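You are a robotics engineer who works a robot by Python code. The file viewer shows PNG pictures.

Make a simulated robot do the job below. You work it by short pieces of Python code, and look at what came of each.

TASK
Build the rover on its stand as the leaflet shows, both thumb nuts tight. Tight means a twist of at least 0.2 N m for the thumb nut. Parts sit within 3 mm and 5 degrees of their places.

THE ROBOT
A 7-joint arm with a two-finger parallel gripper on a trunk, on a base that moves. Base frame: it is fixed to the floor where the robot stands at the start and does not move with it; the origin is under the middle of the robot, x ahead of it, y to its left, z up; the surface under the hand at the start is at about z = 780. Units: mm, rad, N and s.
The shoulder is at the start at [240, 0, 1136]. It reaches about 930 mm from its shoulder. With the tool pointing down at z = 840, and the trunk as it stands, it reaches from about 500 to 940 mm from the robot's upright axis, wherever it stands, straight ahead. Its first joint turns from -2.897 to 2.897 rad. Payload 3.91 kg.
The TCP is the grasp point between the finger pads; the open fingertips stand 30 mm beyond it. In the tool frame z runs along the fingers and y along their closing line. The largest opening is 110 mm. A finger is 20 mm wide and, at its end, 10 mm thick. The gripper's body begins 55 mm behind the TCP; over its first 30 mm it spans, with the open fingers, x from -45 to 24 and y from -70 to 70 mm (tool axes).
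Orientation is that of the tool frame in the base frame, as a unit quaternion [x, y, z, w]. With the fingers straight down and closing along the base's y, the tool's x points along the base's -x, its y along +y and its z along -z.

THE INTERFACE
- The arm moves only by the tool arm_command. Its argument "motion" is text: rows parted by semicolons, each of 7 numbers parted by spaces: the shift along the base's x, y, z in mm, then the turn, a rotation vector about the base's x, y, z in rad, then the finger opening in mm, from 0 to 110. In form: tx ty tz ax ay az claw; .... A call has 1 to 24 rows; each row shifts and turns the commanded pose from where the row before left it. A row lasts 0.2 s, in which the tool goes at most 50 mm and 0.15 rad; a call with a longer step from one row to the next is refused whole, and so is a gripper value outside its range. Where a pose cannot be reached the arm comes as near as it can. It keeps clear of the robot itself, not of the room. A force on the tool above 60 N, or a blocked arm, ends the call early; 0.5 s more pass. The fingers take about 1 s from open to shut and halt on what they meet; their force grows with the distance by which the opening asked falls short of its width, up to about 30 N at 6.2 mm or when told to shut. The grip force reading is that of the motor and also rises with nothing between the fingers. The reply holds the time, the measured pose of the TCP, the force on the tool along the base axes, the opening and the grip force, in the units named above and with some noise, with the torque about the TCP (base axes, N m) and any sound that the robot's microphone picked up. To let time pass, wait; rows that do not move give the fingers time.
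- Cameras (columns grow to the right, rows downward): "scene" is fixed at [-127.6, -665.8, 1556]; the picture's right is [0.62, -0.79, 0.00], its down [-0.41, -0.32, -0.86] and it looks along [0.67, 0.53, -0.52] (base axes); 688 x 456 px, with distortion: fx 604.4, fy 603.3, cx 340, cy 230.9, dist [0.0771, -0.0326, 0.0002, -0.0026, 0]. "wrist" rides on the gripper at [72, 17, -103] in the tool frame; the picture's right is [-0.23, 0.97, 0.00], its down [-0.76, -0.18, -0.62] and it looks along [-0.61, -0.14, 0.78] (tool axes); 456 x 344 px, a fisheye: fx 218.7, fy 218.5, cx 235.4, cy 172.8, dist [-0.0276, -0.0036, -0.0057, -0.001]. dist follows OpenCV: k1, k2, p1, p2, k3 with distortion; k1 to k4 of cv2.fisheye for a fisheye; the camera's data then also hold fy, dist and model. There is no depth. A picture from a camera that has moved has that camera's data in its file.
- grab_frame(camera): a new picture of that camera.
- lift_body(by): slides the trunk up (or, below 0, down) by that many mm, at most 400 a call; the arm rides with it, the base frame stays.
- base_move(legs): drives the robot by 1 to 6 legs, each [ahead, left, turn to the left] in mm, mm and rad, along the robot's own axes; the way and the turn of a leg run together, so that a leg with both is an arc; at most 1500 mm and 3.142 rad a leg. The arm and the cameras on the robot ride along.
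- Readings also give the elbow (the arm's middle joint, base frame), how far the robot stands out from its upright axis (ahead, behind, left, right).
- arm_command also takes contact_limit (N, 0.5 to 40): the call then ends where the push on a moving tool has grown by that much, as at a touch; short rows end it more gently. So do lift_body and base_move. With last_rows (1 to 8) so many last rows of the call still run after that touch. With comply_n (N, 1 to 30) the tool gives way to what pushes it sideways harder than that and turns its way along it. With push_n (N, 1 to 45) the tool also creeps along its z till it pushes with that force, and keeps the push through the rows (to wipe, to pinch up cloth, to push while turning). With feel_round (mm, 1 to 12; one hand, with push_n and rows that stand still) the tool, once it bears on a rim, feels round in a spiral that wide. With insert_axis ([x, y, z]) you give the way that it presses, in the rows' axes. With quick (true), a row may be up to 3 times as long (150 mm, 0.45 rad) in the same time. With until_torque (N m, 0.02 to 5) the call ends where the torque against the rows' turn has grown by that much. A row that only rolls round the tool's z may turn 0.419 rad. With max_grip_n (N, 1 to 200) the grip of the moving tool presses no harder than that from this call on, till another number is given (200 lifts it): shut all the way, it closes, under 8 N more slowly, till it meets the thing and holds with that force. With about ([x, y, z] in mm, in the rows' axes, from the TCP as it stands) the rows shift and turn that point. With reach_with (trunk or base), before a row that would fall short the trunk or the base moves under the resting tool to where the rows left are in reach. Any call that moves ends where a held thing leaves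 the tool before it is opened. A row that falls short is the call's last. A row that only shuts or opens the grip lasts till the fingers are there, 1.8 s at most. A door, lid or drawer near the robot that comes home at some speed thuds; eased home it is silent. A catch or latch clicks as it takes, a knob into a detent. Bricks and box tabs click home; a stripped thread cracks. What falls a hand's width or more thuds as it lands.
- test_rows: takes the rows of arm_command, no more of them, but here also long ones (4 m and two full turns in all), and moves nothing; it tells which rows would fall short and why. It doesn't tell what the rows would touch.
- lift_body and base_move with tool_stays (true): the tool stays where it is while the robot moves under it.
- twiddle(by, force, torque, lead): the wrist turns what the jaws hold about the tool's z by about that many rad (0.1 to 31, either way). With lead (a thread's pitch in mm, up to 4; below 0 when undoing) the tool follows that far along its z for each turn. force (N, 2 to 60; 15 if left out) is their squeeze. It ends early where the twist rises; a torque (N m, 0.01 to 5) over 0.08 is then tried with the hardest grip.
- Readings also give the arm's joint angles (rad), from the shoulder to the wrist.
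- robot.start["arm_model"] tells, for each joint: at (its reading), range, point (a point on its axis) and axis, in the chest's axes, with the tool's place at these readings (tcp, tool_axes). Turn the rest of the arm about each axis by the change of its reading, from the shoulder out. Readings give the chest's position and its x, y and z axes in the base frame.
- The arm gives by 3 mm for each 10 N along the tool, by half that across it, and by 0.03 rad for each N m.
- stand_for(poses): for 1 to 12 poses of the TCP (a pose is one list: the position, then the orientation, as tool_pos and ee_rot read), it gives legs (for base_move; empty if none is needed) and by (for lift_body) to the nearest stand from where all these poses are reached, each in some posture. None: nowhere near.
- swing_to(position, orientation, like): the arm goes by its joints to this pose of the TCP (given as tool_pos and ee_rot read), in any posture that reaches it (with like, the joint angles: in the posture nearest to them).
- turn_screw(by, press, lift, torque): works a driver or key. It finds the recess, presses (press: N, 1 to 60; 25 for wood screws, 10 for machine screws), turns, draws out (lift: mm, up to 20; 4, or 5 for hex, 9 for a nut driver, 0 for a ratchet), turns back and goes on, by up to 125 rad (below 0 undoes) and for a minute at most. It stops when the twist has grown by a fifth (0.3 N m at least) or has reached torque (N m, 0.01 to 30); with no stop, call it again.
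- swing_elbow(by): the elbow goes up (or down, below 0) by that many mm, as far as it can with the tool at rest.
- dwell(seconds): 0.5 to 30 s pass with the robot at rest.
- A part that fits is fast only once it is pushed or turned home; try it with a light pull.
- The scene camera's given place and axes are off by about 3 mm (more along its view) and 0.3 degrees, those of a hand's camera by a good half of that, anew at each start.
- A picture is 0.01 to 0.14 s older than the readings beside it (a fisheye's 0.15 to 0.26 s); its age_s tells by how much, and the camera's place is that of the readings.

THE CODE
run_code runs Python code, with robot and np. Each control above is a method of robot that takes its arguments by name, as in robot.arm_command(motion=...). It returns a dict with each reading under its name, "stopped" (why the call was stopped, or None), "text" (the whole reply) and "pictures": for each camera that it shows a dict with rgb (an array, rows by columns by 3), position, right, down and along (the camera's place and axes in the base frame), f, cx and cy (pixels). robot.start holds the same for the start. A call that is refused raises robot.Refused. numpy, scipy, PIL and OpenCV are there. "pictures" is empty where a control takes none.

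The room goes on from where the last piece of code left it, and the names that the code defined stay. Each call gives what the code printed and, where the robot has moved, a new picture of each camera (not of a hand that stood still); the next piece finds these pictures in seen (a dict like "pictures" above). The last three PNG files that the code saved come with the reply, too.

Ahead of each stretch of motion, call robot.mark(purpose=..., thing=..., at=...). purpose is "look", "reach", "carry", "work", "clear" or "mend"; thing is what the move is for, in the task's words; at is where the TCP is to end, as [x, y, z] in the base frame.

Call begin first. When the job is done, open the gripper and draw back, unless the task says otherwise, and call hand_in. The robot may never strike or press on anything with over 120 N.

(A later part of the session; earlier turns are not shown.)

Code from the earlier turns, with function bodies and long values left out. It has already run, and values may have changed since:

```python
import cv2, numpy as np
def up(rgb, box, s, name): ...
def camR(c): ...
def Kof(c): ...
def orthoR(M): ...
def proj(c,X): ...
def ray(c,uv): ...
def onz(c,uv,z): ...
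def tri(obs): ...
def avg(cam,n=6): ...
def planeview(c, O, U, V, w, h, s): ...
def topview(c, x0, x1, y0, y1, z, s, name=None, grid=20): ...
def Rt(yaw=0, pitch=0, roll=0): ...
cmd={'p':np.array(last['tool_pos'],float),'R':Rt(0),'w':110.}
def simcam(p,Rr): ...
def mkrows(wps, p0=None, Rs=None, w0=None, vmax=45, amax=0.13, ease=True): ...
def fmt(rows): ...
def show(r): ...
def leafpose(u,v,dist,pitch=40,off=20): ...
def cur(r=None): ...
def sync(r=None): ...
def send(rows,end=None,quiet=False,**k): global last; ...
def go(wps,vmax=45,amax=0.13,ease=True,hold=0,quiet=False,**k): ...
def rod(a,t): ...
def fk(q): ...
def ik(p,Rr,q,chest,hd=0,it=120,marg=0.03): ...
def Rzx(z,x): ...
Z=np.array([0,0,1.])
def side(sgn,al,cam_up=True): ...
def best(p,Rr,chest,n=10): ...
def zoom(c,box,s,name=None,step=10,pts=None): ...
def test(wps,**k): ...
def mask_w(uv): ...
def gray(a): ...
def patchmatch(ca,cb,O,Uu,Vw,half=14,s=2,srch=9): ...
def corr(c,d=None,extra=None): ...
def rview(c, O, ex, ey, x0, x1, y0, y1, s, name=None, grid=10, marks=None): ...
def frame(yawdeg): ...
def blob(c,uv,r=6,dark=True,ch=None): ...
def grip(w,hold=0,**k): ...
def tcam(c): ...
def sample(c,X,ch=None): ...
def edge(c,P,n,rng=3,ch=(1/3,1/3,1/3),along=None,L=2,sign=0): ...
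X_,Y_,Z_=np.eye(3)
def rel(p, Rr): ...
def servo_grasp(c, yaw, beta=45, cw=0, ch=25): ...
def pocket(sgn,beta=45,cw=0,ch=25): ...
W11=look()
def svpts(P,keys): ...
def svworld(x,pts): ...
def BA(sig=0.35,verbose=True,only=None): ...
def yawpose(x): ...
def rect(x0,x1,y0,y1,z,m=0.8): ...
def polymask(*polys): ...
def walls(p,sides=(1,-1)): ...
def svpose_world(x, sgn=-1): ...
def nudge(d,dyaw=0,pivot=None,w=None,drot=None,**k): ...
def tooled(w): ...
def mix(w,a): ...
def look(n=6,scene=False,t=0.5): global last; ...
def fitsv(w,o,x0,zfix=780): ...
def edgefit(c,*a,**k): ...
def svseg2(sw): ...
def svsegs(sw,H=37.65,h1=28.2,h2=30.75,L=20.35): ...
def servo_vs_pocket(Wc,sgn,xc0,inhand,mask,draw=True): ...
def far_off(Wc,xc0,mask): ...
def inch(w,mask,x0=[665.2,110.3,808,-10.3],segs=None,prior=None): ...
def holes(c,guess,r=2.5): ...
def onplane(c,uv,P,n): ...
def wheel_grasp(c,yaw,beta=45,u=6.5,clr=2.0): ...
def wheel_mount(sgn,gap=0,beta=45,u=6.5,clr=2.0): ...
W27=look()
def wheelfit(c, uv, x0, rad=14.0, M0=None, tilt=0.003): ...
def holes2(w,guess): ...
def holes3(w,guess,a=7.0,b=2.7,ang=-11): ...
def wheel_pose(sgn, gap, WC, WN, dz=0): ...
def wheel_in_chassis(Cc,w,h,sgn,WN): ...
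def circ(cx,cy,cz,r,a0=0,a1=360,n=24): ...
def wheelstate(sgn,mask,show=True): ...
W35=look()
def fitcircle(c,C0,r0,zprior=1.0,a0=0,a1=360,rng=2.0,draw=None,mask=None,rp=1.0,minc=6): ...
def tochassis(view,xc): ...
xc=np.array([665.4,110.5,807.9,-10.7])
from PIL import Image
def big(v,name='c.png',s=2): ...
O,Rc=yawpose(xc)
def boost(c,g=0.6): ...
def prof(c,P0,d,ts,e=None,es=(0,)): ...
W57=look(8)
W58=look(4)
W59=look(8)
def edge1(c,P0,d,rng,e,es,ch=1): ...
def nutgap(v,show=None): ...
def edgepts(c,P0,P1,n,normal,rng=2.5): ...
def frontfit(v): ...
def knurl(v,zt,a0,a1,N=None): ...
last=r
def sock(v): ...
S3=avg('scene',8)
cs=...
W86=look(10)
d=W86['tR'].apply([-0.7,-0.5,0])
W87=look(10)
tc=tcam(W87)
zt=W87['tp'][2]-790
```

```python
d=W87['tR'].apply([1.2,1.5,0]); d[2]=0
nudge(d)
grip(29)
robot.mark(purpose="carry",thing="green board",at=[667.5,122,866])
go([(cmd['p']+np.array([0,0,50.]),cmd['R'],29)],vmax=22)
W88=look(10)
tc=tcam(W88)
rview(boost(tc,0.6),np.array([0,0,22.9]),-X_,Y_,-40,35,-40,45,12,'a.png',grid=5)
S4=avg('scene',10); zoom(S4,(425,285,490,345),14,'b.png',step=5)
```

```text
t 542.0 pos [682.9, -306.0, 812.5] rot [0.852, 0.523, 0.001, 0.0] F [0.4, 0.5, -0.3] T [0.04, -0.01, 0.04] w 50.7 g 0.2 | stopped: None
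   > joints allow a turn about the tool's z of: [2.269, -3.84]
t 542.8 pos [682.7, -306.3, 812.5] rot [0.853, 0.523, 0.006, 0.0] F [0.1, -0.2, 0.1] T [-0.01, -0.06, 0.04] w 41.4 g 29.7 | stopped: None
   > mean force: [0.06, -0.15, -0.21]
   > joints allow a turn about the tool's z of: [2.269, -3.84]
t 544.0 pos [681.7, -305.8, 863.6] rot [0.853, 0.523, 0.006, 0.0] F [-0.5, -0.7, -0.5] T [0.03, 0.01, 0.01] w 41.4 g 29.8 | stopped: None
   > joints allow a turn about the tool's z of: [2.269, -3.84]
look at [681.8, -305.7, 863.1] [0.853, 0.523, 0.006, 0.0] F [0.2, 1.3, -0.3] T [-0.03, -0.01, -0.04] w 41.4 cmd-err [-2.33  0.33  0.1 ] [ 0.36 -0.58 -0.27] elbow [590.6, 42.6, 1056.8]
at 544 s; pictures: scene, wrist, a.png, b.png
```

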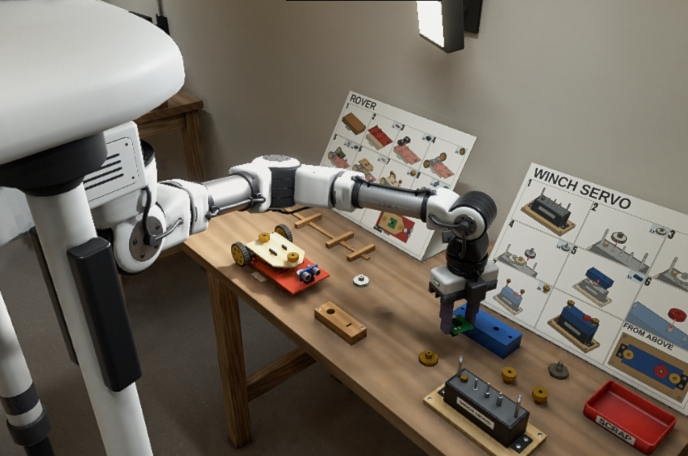

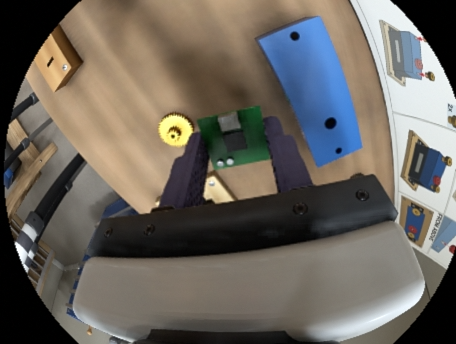

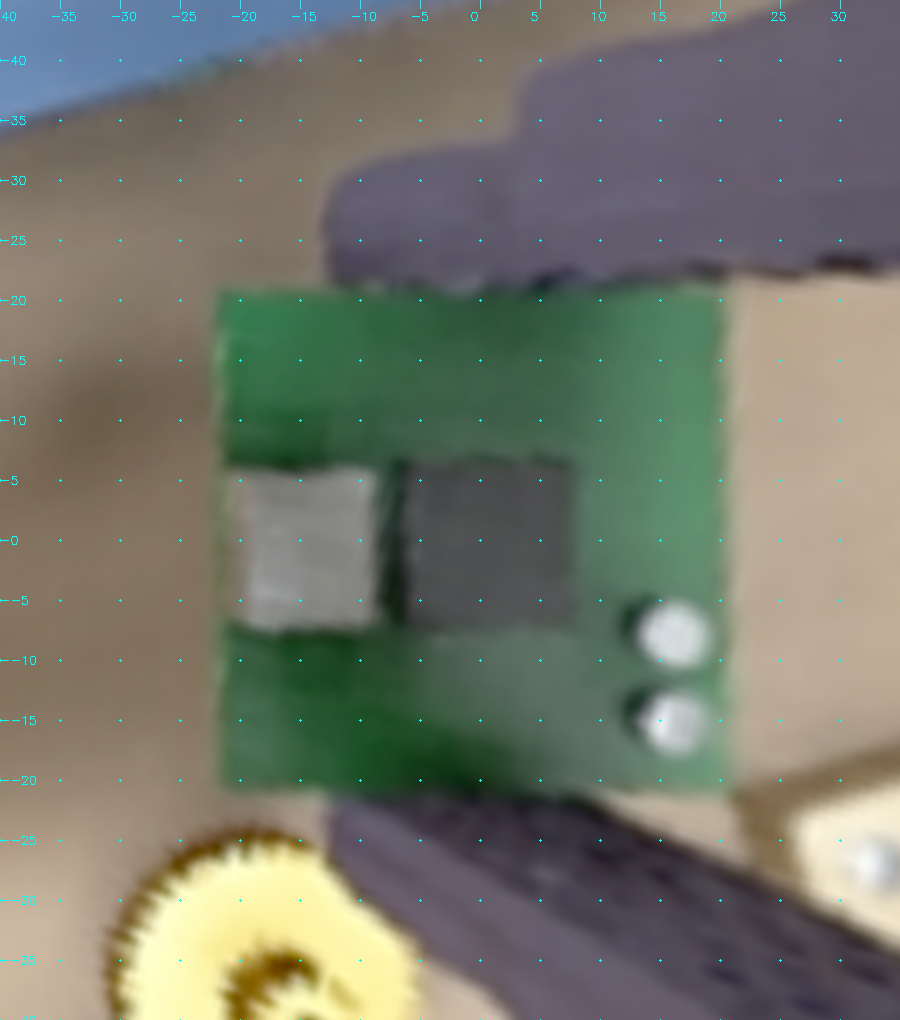

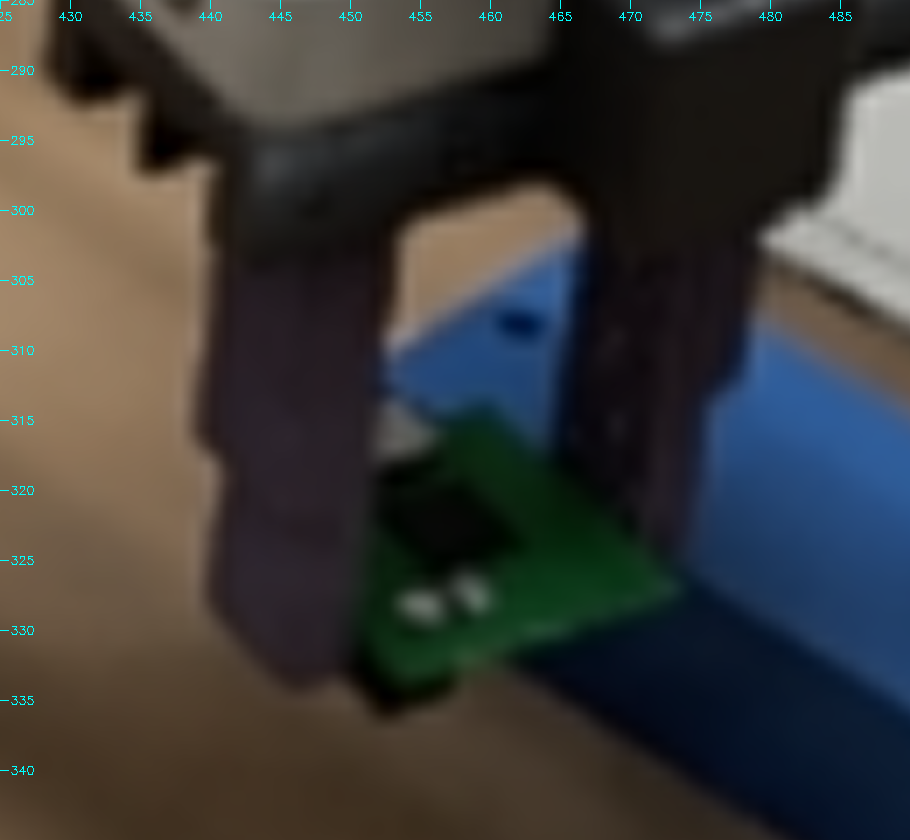

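```python
def boardfit(c,z=790.):
    fw=np.array([np.cos(np.radians(-117)),np.sin(np.radians(-117)),0]); la=np.cross(Z,fw)
    C=np.array([682.7,-306.3,z])
    def g(P,d,e):
        ts=np.arange(-4,4,0.1); p=prof(c,P,d,ts,e,np.arange(-6,6.1)); s=p[:,1]-p[:,0]
        gr=np.abs(np.gradient(s)); gr=np.where(gr>0.5*gr.max(),gr,0); return (ts*gr).sum()/gr.sum()
    f=g(C+21*fw+8*la,fw,la); b=g(C-21*fw+13*la,fw,la); l=g(C+21*la,la,fw); r_=g(C-21*la,la,fw)
    print(np.round([f,b,l,r_],2),np.round([(c['position']-C)@fw,(c['position']-C)@la,c['position'][2]-z],1))
    return C+fw*(f+b)/2+la*(l+r_)/2,fw,la
for nm,c in (('a',corr(W27)),('b',corr(W11)),('c',corr(S3))):
    C,fw,la=boardfit(c)
    rview(boost(c,0.55),C-19*la,fw,Z,-35,35,-20,10,14,nm+'.png',grid=5)
```

```text
[1.02 0.47 0.81 0.51] [-96.2 -98.  147.6]
[-0.53 -1.16 -0.75 -0.85] [-205.3 -136.8  171.3]
[ 0.73  0.55 -0.09 -0.74] [ 685.5 -556.9  760. ]
at 544 s; pictures: a.png, b.png, c.png
```

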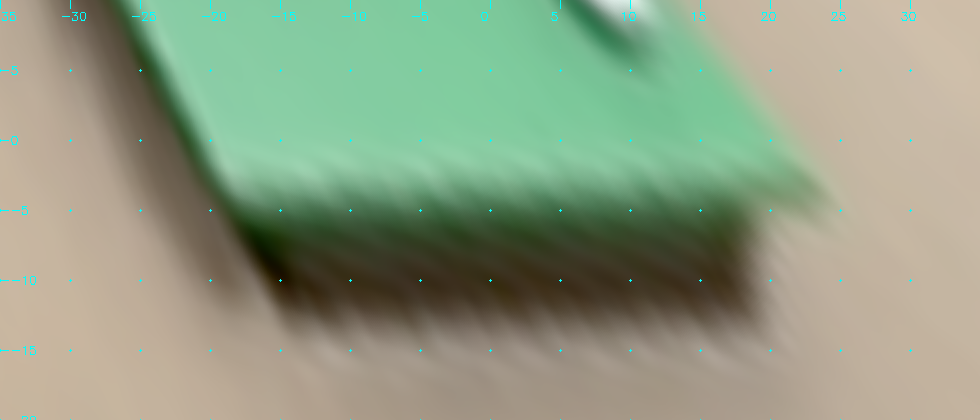

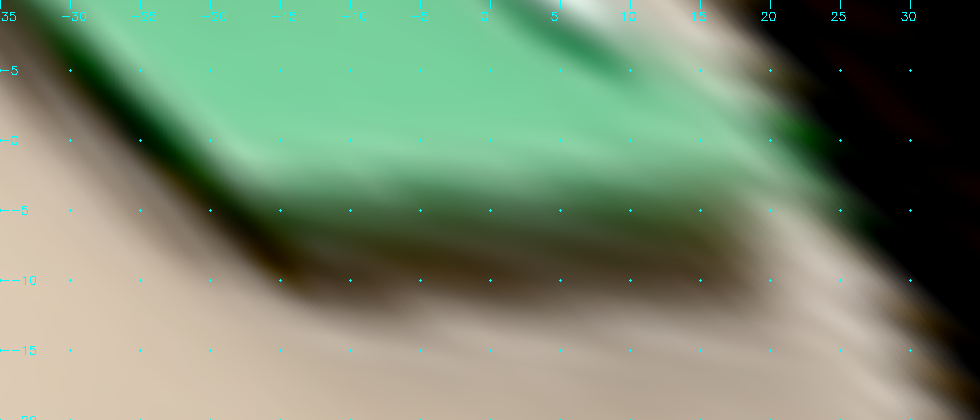

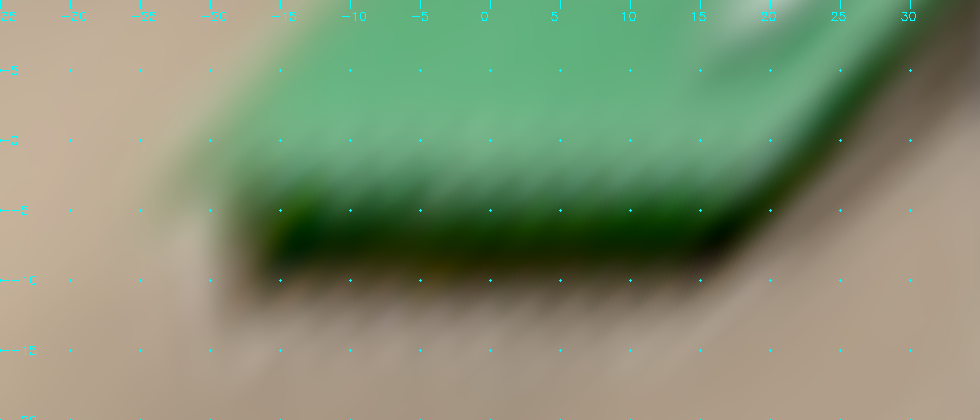

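```python
robot.mark(purpose="carry",thing="green board",at=[667.1,122.3,866])
go([(np.array([682,-270,888.]),Rt(-115.5),29),(np.array([669,60,902.]),Rt(-102),29),(np.array([667.1,122.3,897.]),Rt(-100.9),29),(np.array([667.1,122.3,880.]),Rt(-100.9),29)])
W89=look(10)
def deckfit(v,show=None):
    tc=tcam(v); zt=v['tp'][2]-833.2
    ys=[]
    for x in (60,40,25):
        a=edge1(tc,np.array([x,42,zt]),Y_,3.5,X_,np.arange(-6,6.1)); b=edge1(tc,np.array([x,-42,zt]),Y_,3.5,X_,np.arange(-6,6.1)); ys.append((x,a,b))
    ys=np.array(ys); w=84+(ys[:,1]-ys[:,2]).mean(); k=84.1/w
    e=edge1(tc,np.array([70,30,zt]),X_,3.5,Y_,np.arange(-8,8.)); f=edge1(tc,np.array([70,-30,zt]),X_,3.5,Y_,np.arange(-8,8.))
    print('sides',np.round(ys[:,1:].T,2).tolist(),'deck z',round((zt+103)*k-103,2),'lat',round(17+((ys[:,1]+ys[:,2]).mean()/2-17)*k,2),'rear',round(70+e,2),round(70+f,2))
    if show: rview(boost(tc,1.0),np.array([0,0,zt]),-X_,Y_,-85,55,-55,55,7,show,grid=5)
deckfit(W89,'a.png')
```

```text
t 547.3 pos [668.2, 121.0, 880.7] rot [0.774, 0.633, 0.001, -0.004] F [-0.2, 0.3, -0.1] T [0.01, 0.02, -0.03] w 41.4 g 30.2 | stopped: None
   > joints allow a turn about the tool's z of: [1.92, -4.189]
look at [668.0, 120.5, 880.2] [0.774, 0.633, 0.001, -0.002] F [0.2, 0.7, 0.3] T [-0.04, 0.0, 0.02] w 41.4 cmd-err [ 0.9 -1.8  0.2] [ 0.25  0.06 -0.55] elbow [370.2, 328.1, 1054.1]
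sides [[-1.14, -1.04, 0.7], [-1.5, -1.38, -1.18]] deck z 45.66 lat -0.76 rear 71.3 71.17
at 548 s; pictures: scene, wrist, a.png
```

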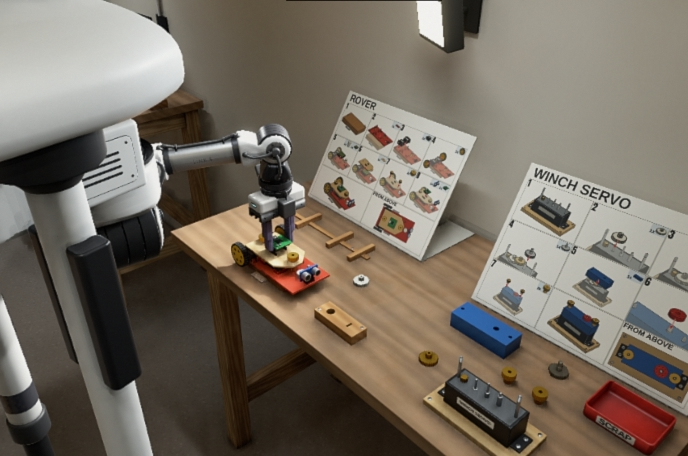

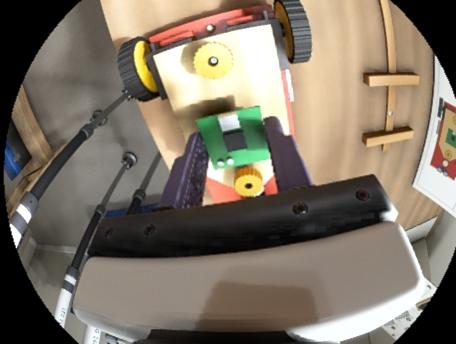

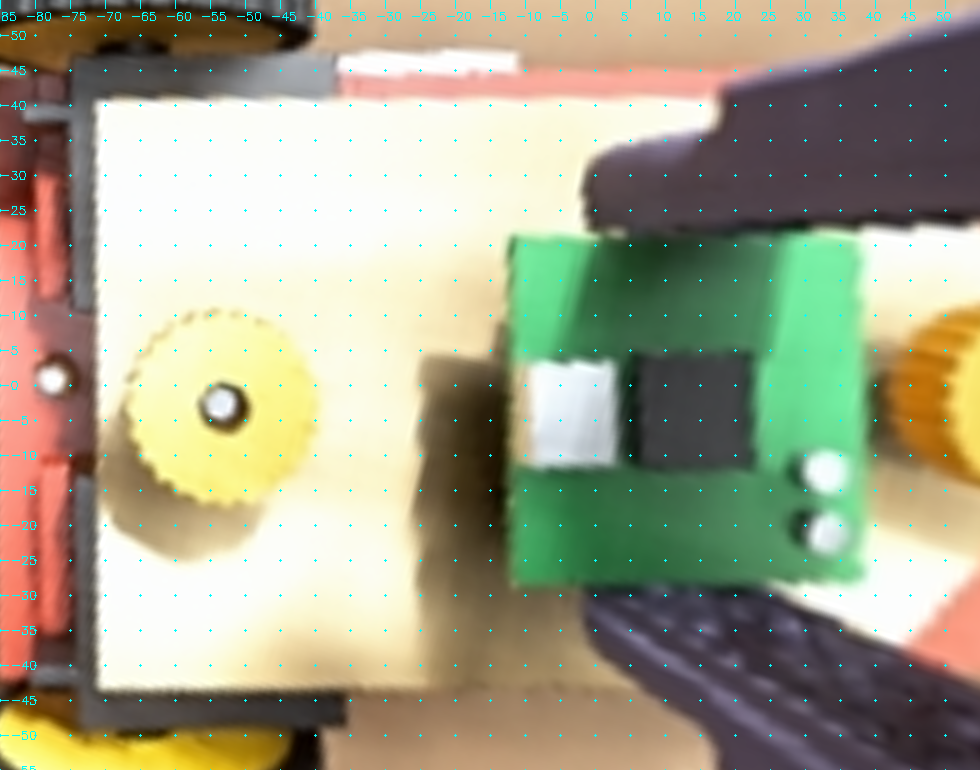

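```python
nudge(Rc@np.array([-0.85,-0.9,-5.0]),vmax=4,contact_limit=4)
W90=look(10)
def deckfit(v,show=None):
    tc=tcam(v); zt=v['tp'][2]-833.2
    ys=[]
    for x in (62,52,43):
        a=edge1(tc,np.array([x,42,zt]),Y_,2.5,X_,np.arange(-4,4.1)); b=edge1(tc,np.array([x,-42,zt]),Y_,2.5,X_,np.arange(-4,4.1)); ys.append((x,a,b))
    ys=np.array(ys); w=84+(ys[:,1]-ys[:,2]).mean(); k=84.1/w
    e=edge1(tc,np.array([70,30,zt]),X_,3.5,Y_,np.arange(-8,8.)); f=edge1(tc,np.array([70,-30,zt]),X_,3.5,Y_,np.arange(-8,8.))
    a2=edge1(tc,np.array([0,42,zt]),Y_,2.2,X_,np.arange(-6,6.1))
    print('sides',np.round(ys[:,1:].T,2).tolist(),'far@0',round(a2,2),'deck z',round((zt+103)*k-103,2),'lat',round(17+((ys[:,1]+ys[:,2]).mean()/2-17)*k,2),'rear',round(70+e,2),round(70+f,2))
    zn=(zt+103)*k-103-14.3
    print('nuts',fitcircle(tc,np.array([54,0,zn]),12.2,zprior=0.01),fitcircle(tc,np.array([-51,0,zn]),3.2,zprior=0.01))
    if show: rview(boost(tc,1.0),np.array([0,0,zt]),-X_,Y_,-85,55,-55,55,7,show,grid=5)
deckfit(W89);deckfit(W90,'a.png')
```

```text
t 548.9 pos [667.1, 121.1, 875.2] rot [0.774, 0.633, 0.001, -0.002] F [-0.4, 0.0, 0.1] T [-0.02, 0.02, 0.01] w 41.4 g 30.2 | stopped: None
   > joints allow a turn about the tool's z of: [1.92, -4.189]
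look at [667.1, 121.0, 875.3] [0.774, 0.633, 0.001, -0.002] F [-0.6, 0.3, 0.0] T [-0.06, -0.04, 0.0] w 41.4 cmd-err [ 0.73 -2.3   0.3 ] [ 0.25  0.06 -0.55] elbow [375.0, 328.9, 1058.6]
sides [[-1.1, -1.1, -1.05], [-1.5, -1.46, -1.41]] far@0 -0.93 deck z 46.51 lat -1.21 rear 71.3 71.17
nuts [55.31 -0.88 32.21 12.59] [-50.94  -0.52  32.21   3.14]
sides [[0.16, 0.15, 0.19], [0.25, 0.26, 0.32]] far@0 0.29 deck z 42.46 lat 0.18 rear 71.29 71.15
nuts [54.82  0.07 28.16 12.15] [-50.99   0.97  28.16   3.01]
at 549 s; pictures: scene, wrist, a.png
```

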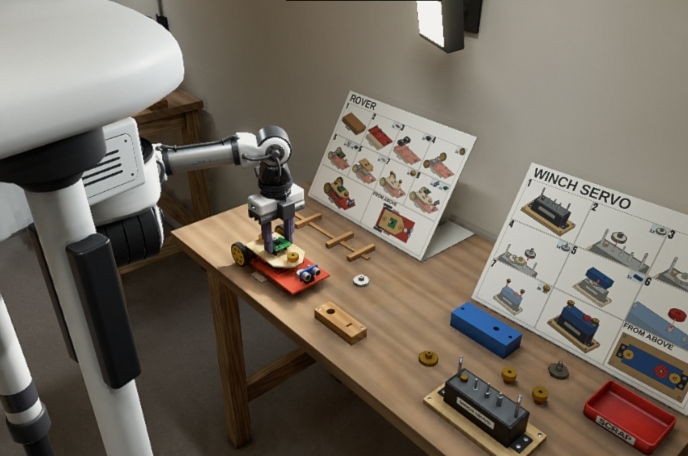

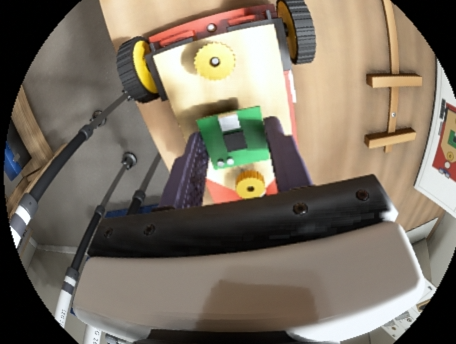

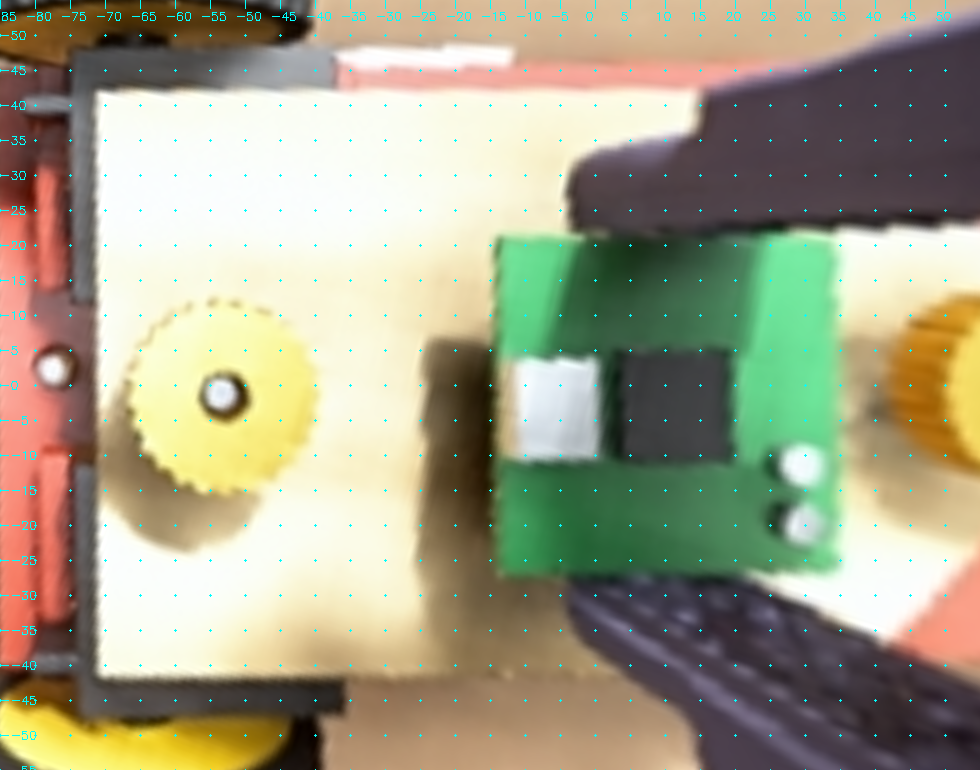

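```python
d=Rc@np.array([-0.75,0.25,0])
go([(cmd['p']+d+np.array([0,0,-0.8]),cmd['R'],29),(cmd['p']+d+np.array([0,0,-15]),cmd['R'],29)],vmax=1.1,ease=False,contact_limit=6)
print([l for l in last['text'].split('\n') if 'heard' in l])
W91=look(10)
deckfit(W91,'a.png')
```

```text
t 551.4 pos [666.1, 122.5, 872.9] rot [0.772, 0.635, 0.001, -0.001] F [-0.2, 0.2, 0.8] T [-0.04, 0.0, 0.02] w 41.4 g 30.2 | stopped: stopped in row 7: the force on the tool changed by as much as was asked; the commanded pose now lies on the row's line, as far along as the tool got
   > joints allow a turn about the tool's z of: [1.92, -4.189]
   > stopped in row 7: the force on the tool changed by as much as was asked; the commanded pose now lies on the row's line, as far along as the tool got
[]
look at [666.1, 122.6, 872.9] [0.772, 0.635, 0.001, -0.001] F [-0.9, -0.7, 0.3] T [-0.06, -0.02, 0.03] w 41.4 cmd-err [0.  0.1 0. ] [0. 0. 0.] elbow [368.6, 328.2, 1057.6]
sides [[0.85, 0.9, 0.84], [0.37, 0.31, 0.36]] far@0 0.55 deck z 39.0 lat 0.68 rear 70.08 70.22
nuts [54.09  1.03 24.7  12.52] [-52.36   0.63  24.7    2.94]
at 552 s; pictures: scene, wrist, a.png
```

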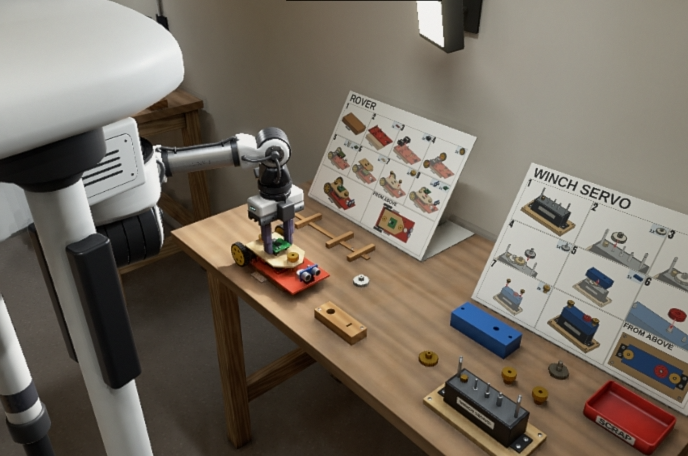

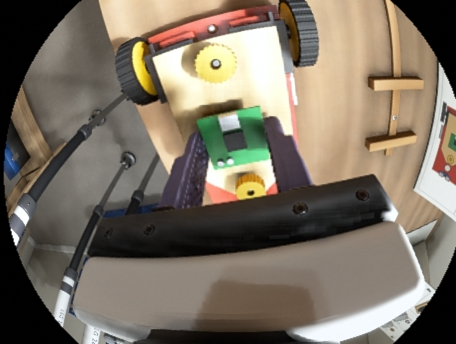

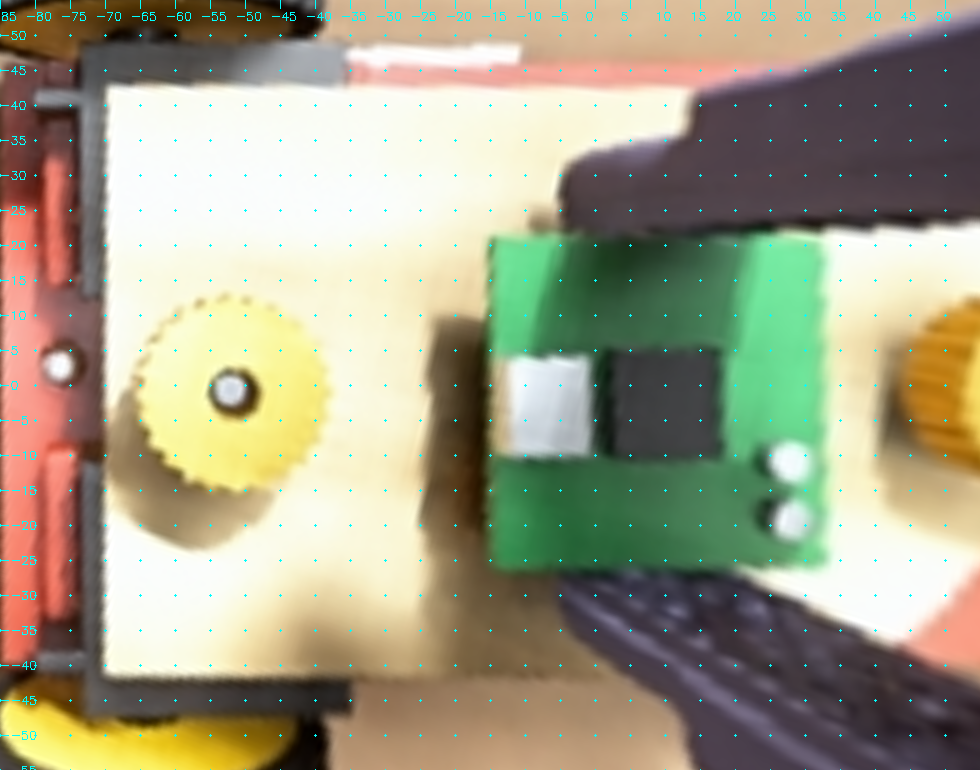

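```python
B0=np.array([889,-107,780.]); B1=np.array([984,317,780.]); ex=-(B1-B0)/np.linalg.norm(B1-B0)
back=np.cross(Z,ex); print(ex,back)
ey=back*np.cos(np.radians(60))+Z*np.sin(np.radians(60))
for nm,v in (('a',W58),('b',W59),('c',W57)):
    rview(corr(v),B0,ex,ey,-230,-40,10,130,6,nm+'.png',grid=10)
```

```text
[-0.22 -0.98 -0.  ] [ 0.98 -0.22  0.  ]
at 552 s; pictures: a.png, b.png, c.png
```

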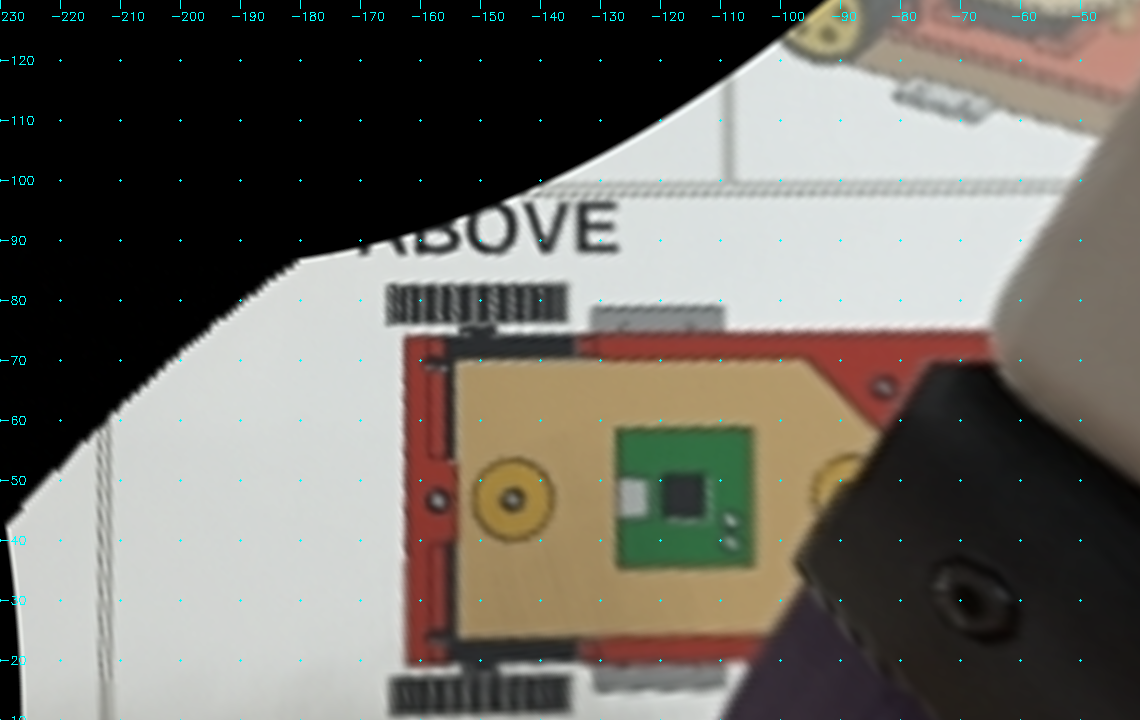

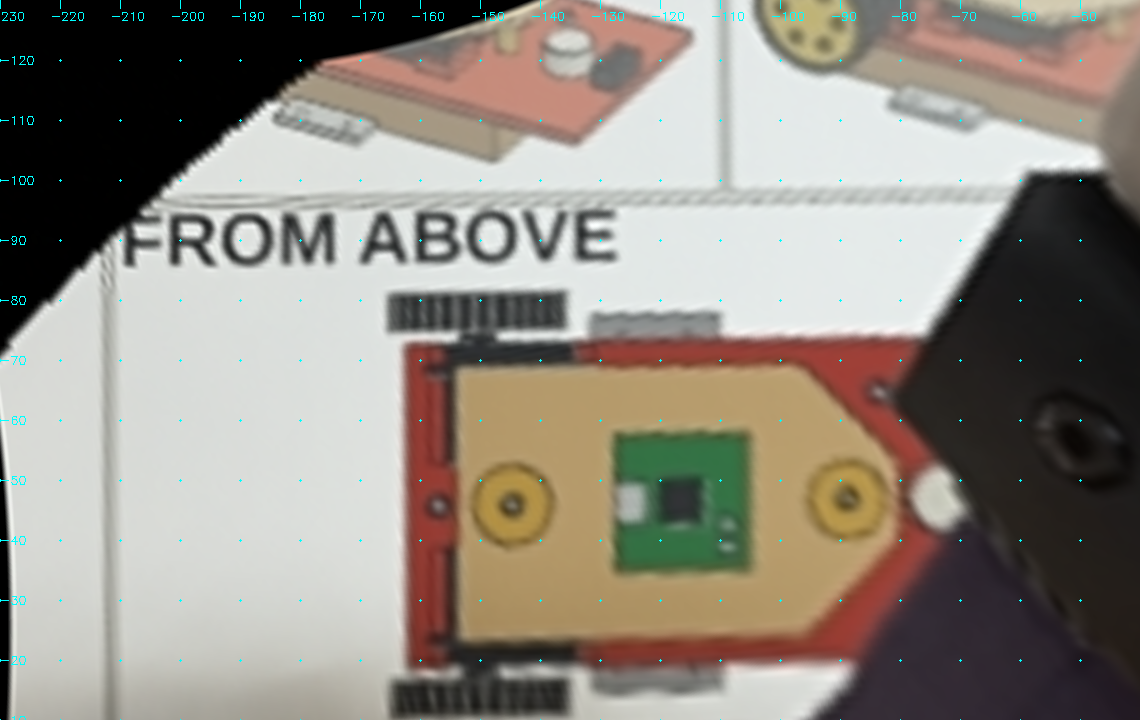

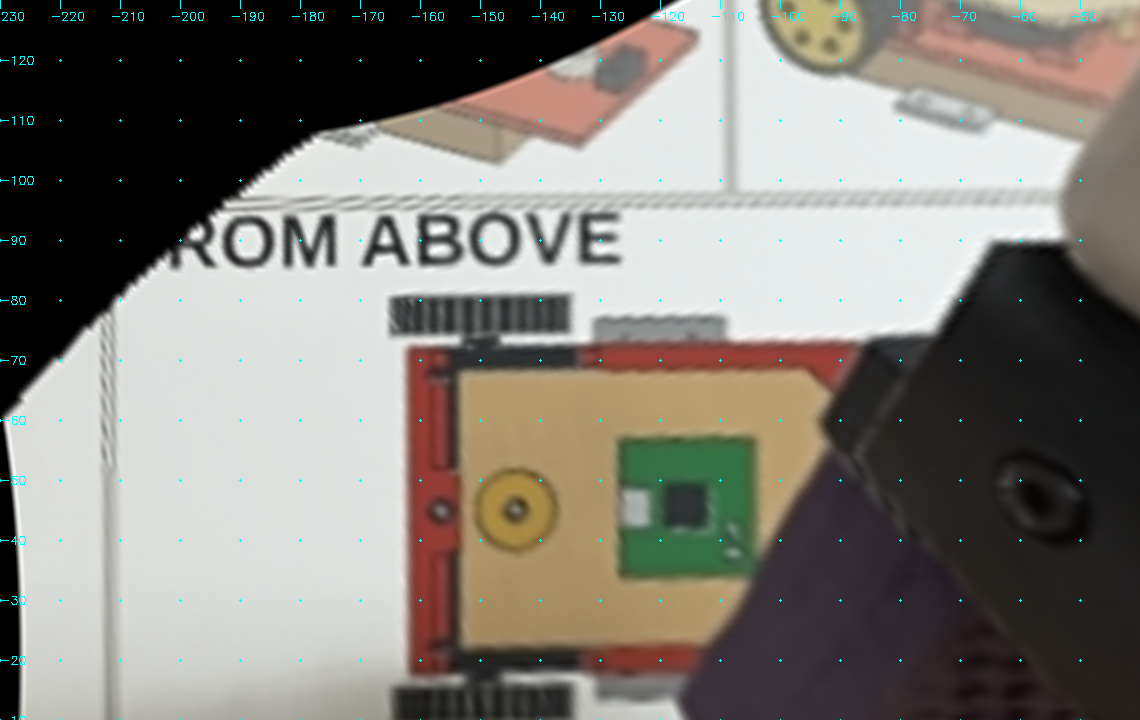

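```python
robot.mark(purpose="work",thing="green board",at=[666.5,122.5,866])
r=robot.arm_command(motion="0 0 0 0 0 0 29; 0 0 0 0 0 0 29; 0 0 0 0 0 0 29",push_n=10,feel_round=2)
print(r['text'])
last=r; sync(r); cmd['w']=29
W92=look(10)
deckfit(W92,'a.png')
```

```text
time: 554.9
tool_pos: [665.5, 122.2, 866.1]
ee_rot: [0.773, 0.635, 0.005, 0.001]
contact_force: [0.6, -0.7, 1.4]
mean force: [1.38, -1.73, 6.51]
ft_torque: [0.0, -0.01, 0.01]
width: 41.4
grip_force: 29.7
joint angles: [-1.3, 1.333, 1.599, 2.007, -1.333, -1.644, 1.063]
elbow: [368.1, 327.6, 1052.5]
joints allow a turn about the tool's z of: [1.92, -4.189]
the tool went since the first touch: [-0.1, -0.3, -5.3]
trunk travel left (down, up): [-653.0, 29.0]
robot x, y, heading: [-1.7, -1.3, 0.004]
stands out: [725.0, 340.0, 402.0, 340.0]
chest position: [139.1, 0.0, 1138.3]
chest axes: [[1.0, 0.0, 0.0002], [0.0, 1.0, 0.0001], [-0.0002, -0.0001, 1.0]]
heard: snap
stopped in row 3: it sank and bears again, or is held from two sides; the commanded pose is now the measured one
look at [665.5, 122.2, 866.1] [0.773, 0.635, 0.005, 0.001] F [0.9, -1.1, 2.6] T [0.0, 0.02, -0.01] w 41.4 cmd-err [0. 0. 0.] [0. 0. 0.] elbow [368.1, 327.6, 1052.5]
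sides [[-0.25, -0.18, -0.21], [0.01, 0.02, 0.01]] far@0 -0.15 deck z 33.43 lat -0.17 rear 70.6 70.59
nuts [54.31 -0.02 19.13 12.22] [-50.28   0.85  19.13   2.19]
at 555 s; pictures: scene, wrist, a.png
```

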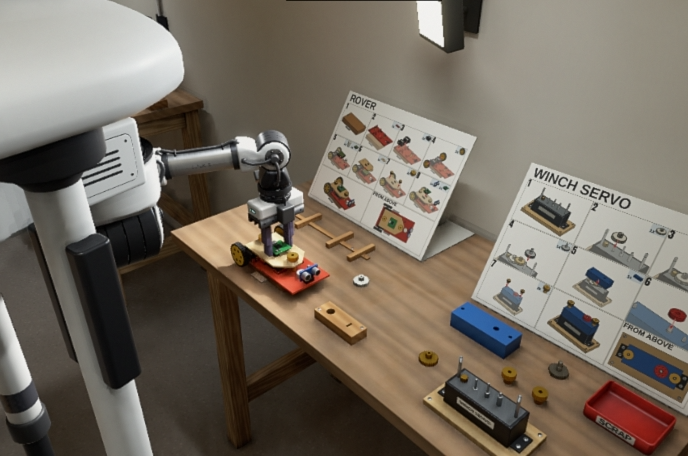

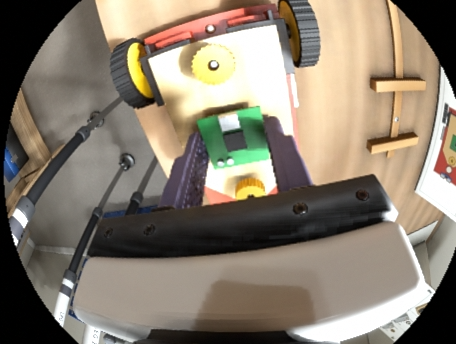

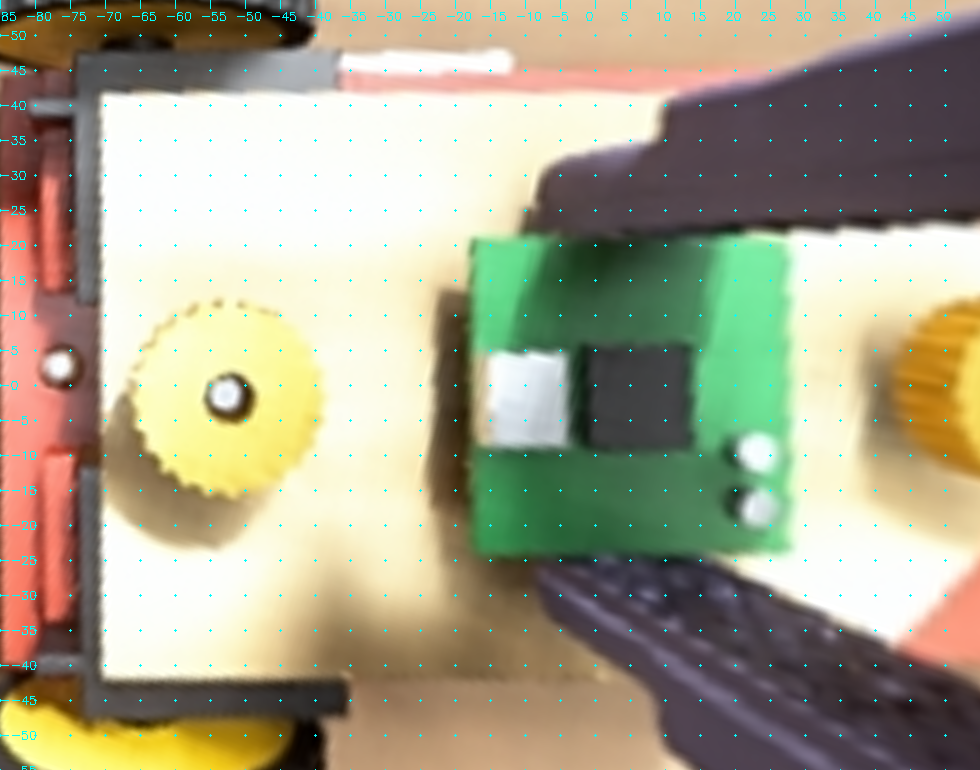

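```python
robot.mark(purpose="clear",thing="green board",at=[640,100,985])
grip(54)
go([(cmd['p']+np.array([0,0,35.]),Rt(-100.7),54),(np.array([660,112,935.]),Rt(-100.7),75),(np.array([640,100,985.]),Rt(-100.7),90)],vmax=30)
W93=look(10)
S5=avg('scene',12)
zoom(S5,(220,210,345,305),8,'a.png')
ci=tochassis(W93,xc)
rview(ci,np.array([0,0,25.]),X_,Y_,-125,125,-80,80,5,'b.png',grid=10)
```

```text
t 556.2 pos [665.4, 122.5, 865.4] rot [0.772, 0.636, 0.004, 0.0] F [-0.1, 0.0, 0.5] T [0.01, 0.01, -0.01] w 54.6 g 0.1 | stopped: None
   > mean force: [0.4, -0.54, 1.55]
   > joints allow a turn about the tool's z of: [1.92, -4.189]
t 557.9 pos [640.5, 101.0, 984.3] rot [0.769, 0.64, -0.002, 0.0] F [0.1, 0.3, -0.4] T [0.0, 0.01, 0.01] w 89.7 g 0.0 | stopped: None
   > joints allow a turn about the tool's z of: [1.92, -4.014]
look at [640.8, 100.9, 984.4] [0.769, 0.639, -0.002, 0.0] F [0.3, 0.1, 0.1] T [0.01, -0.03, 0.03] w 89.7 cmd-err [ 0.8  0.9 -0.6] [-0.15  0.18  0.15] elbow [374.3, 336.3, 1137.5]
at 558 s; pictures: scene, wrist, a.png, b.png
```

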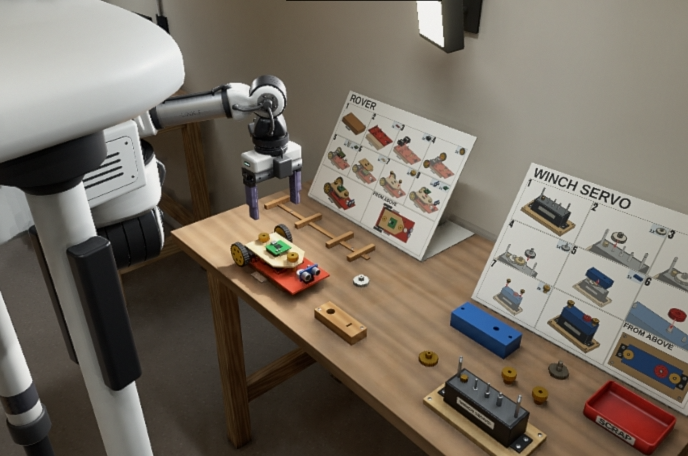

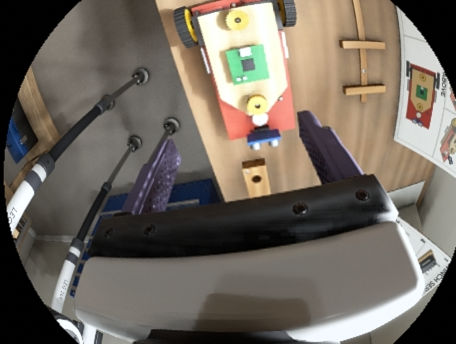

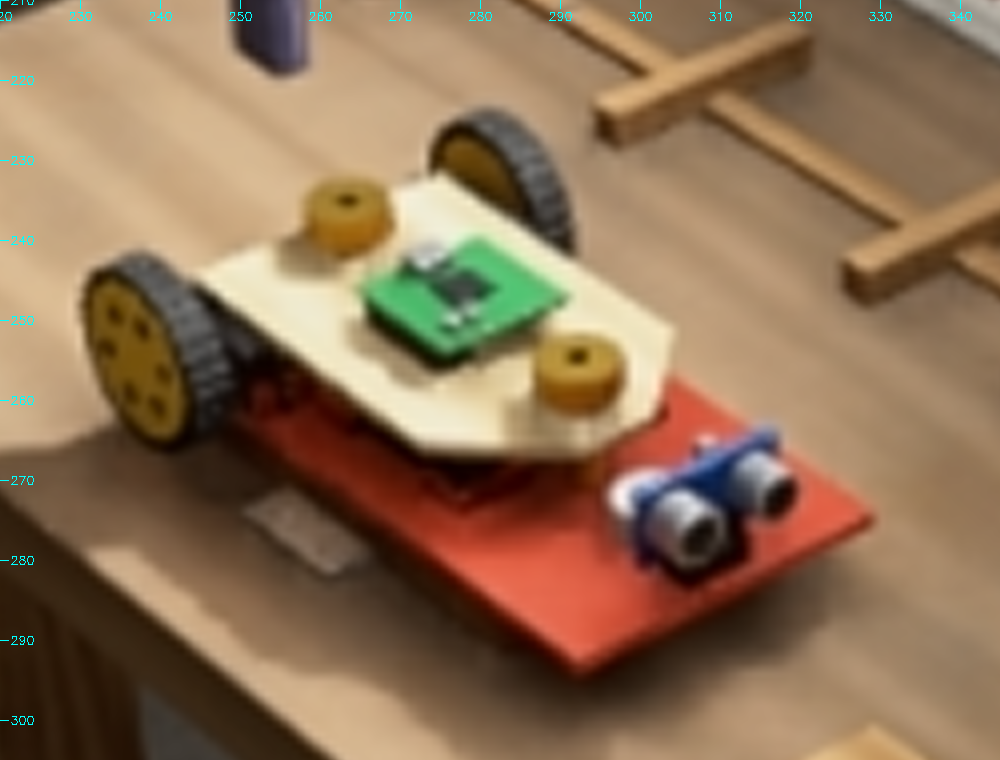

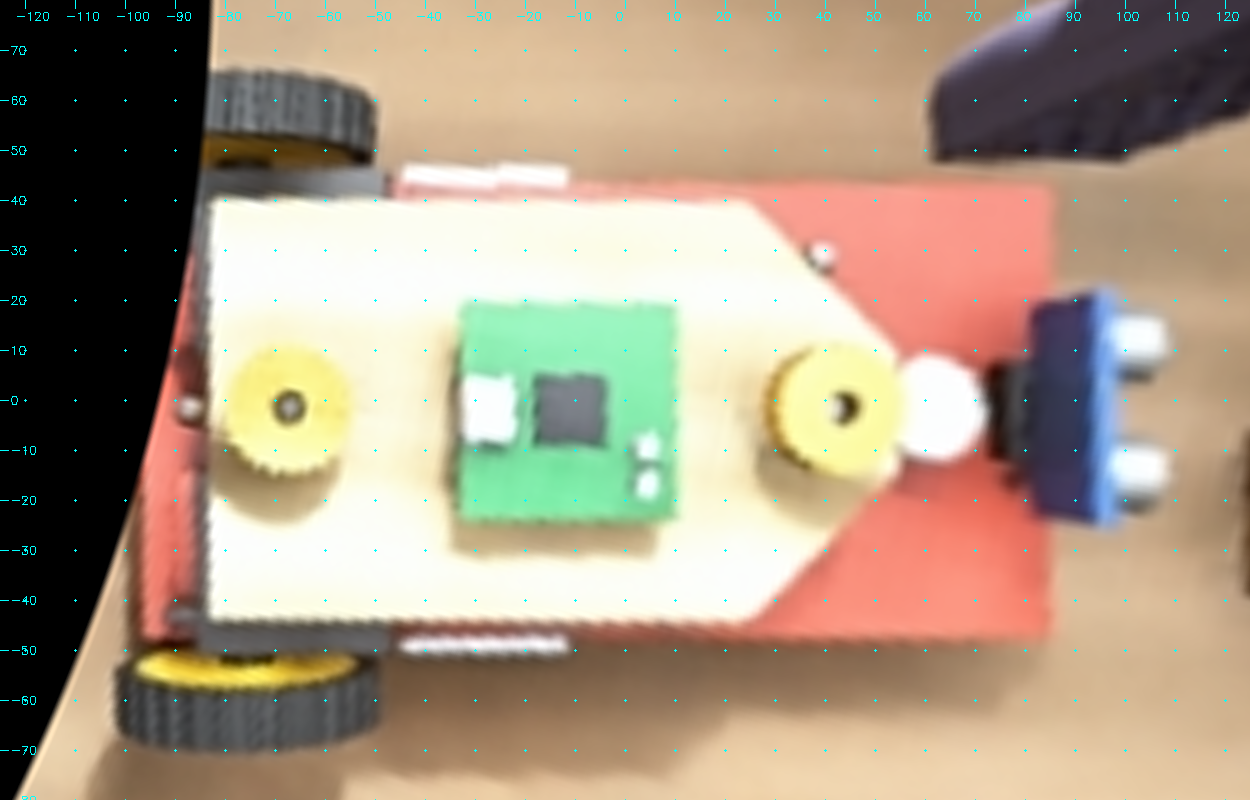

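```python
a=robot.start['pictures']['scene']['rgb'].astype(np.uint8); b=np.clip(S5['rgb'],0,255).astype(np.uint8)
im=np.concatenate([a[170:456,160:688],b[170:456,160:688]],0)
Image.fromarray(im).resize((im.shape[1]*2,im.shape[0]*2),Image.BICUBIC).save('a.png')
```

```text
at 558 s; pictures: a.png
```

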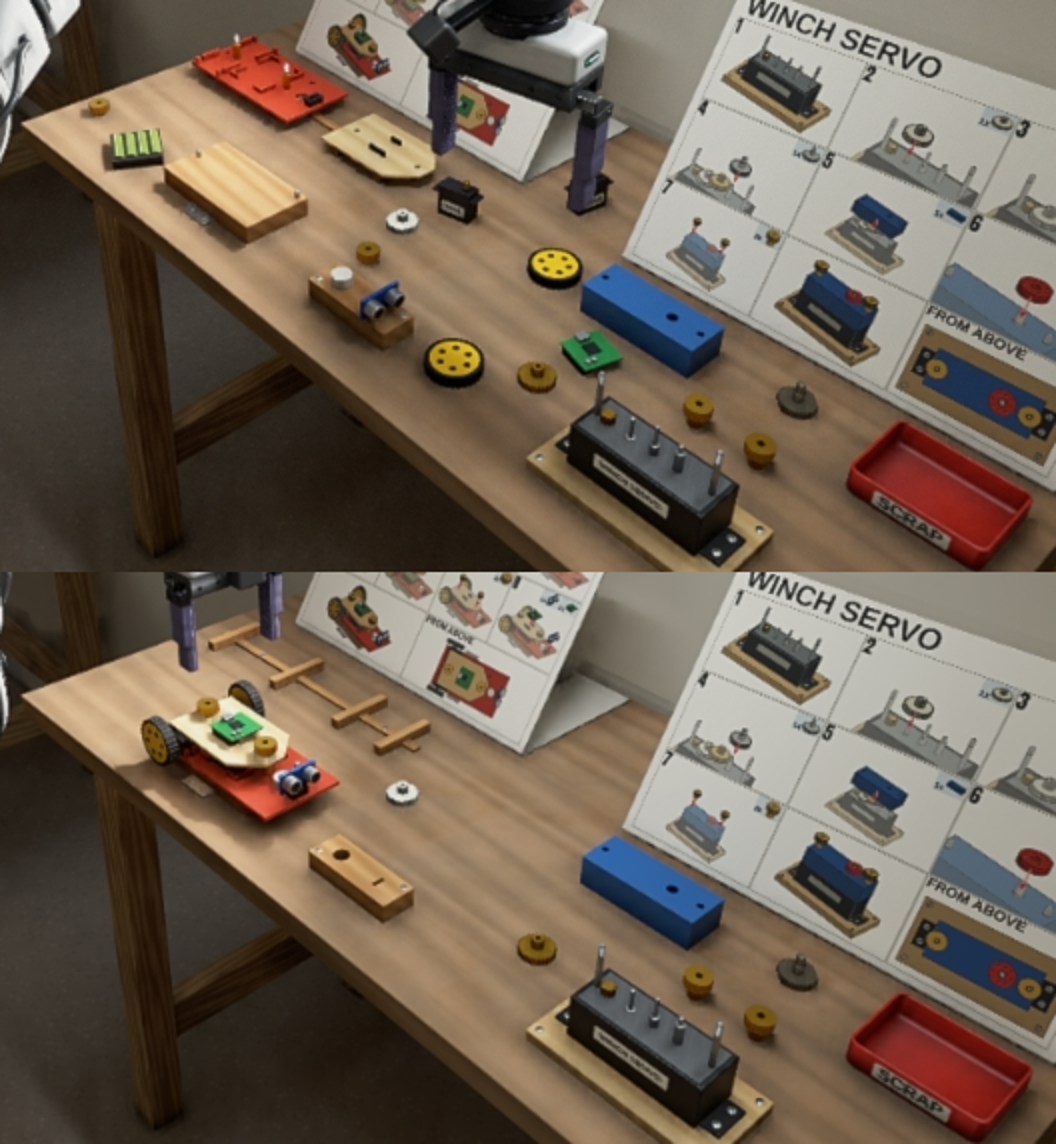

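Request:
hand_in()

```text
Handed in.
```

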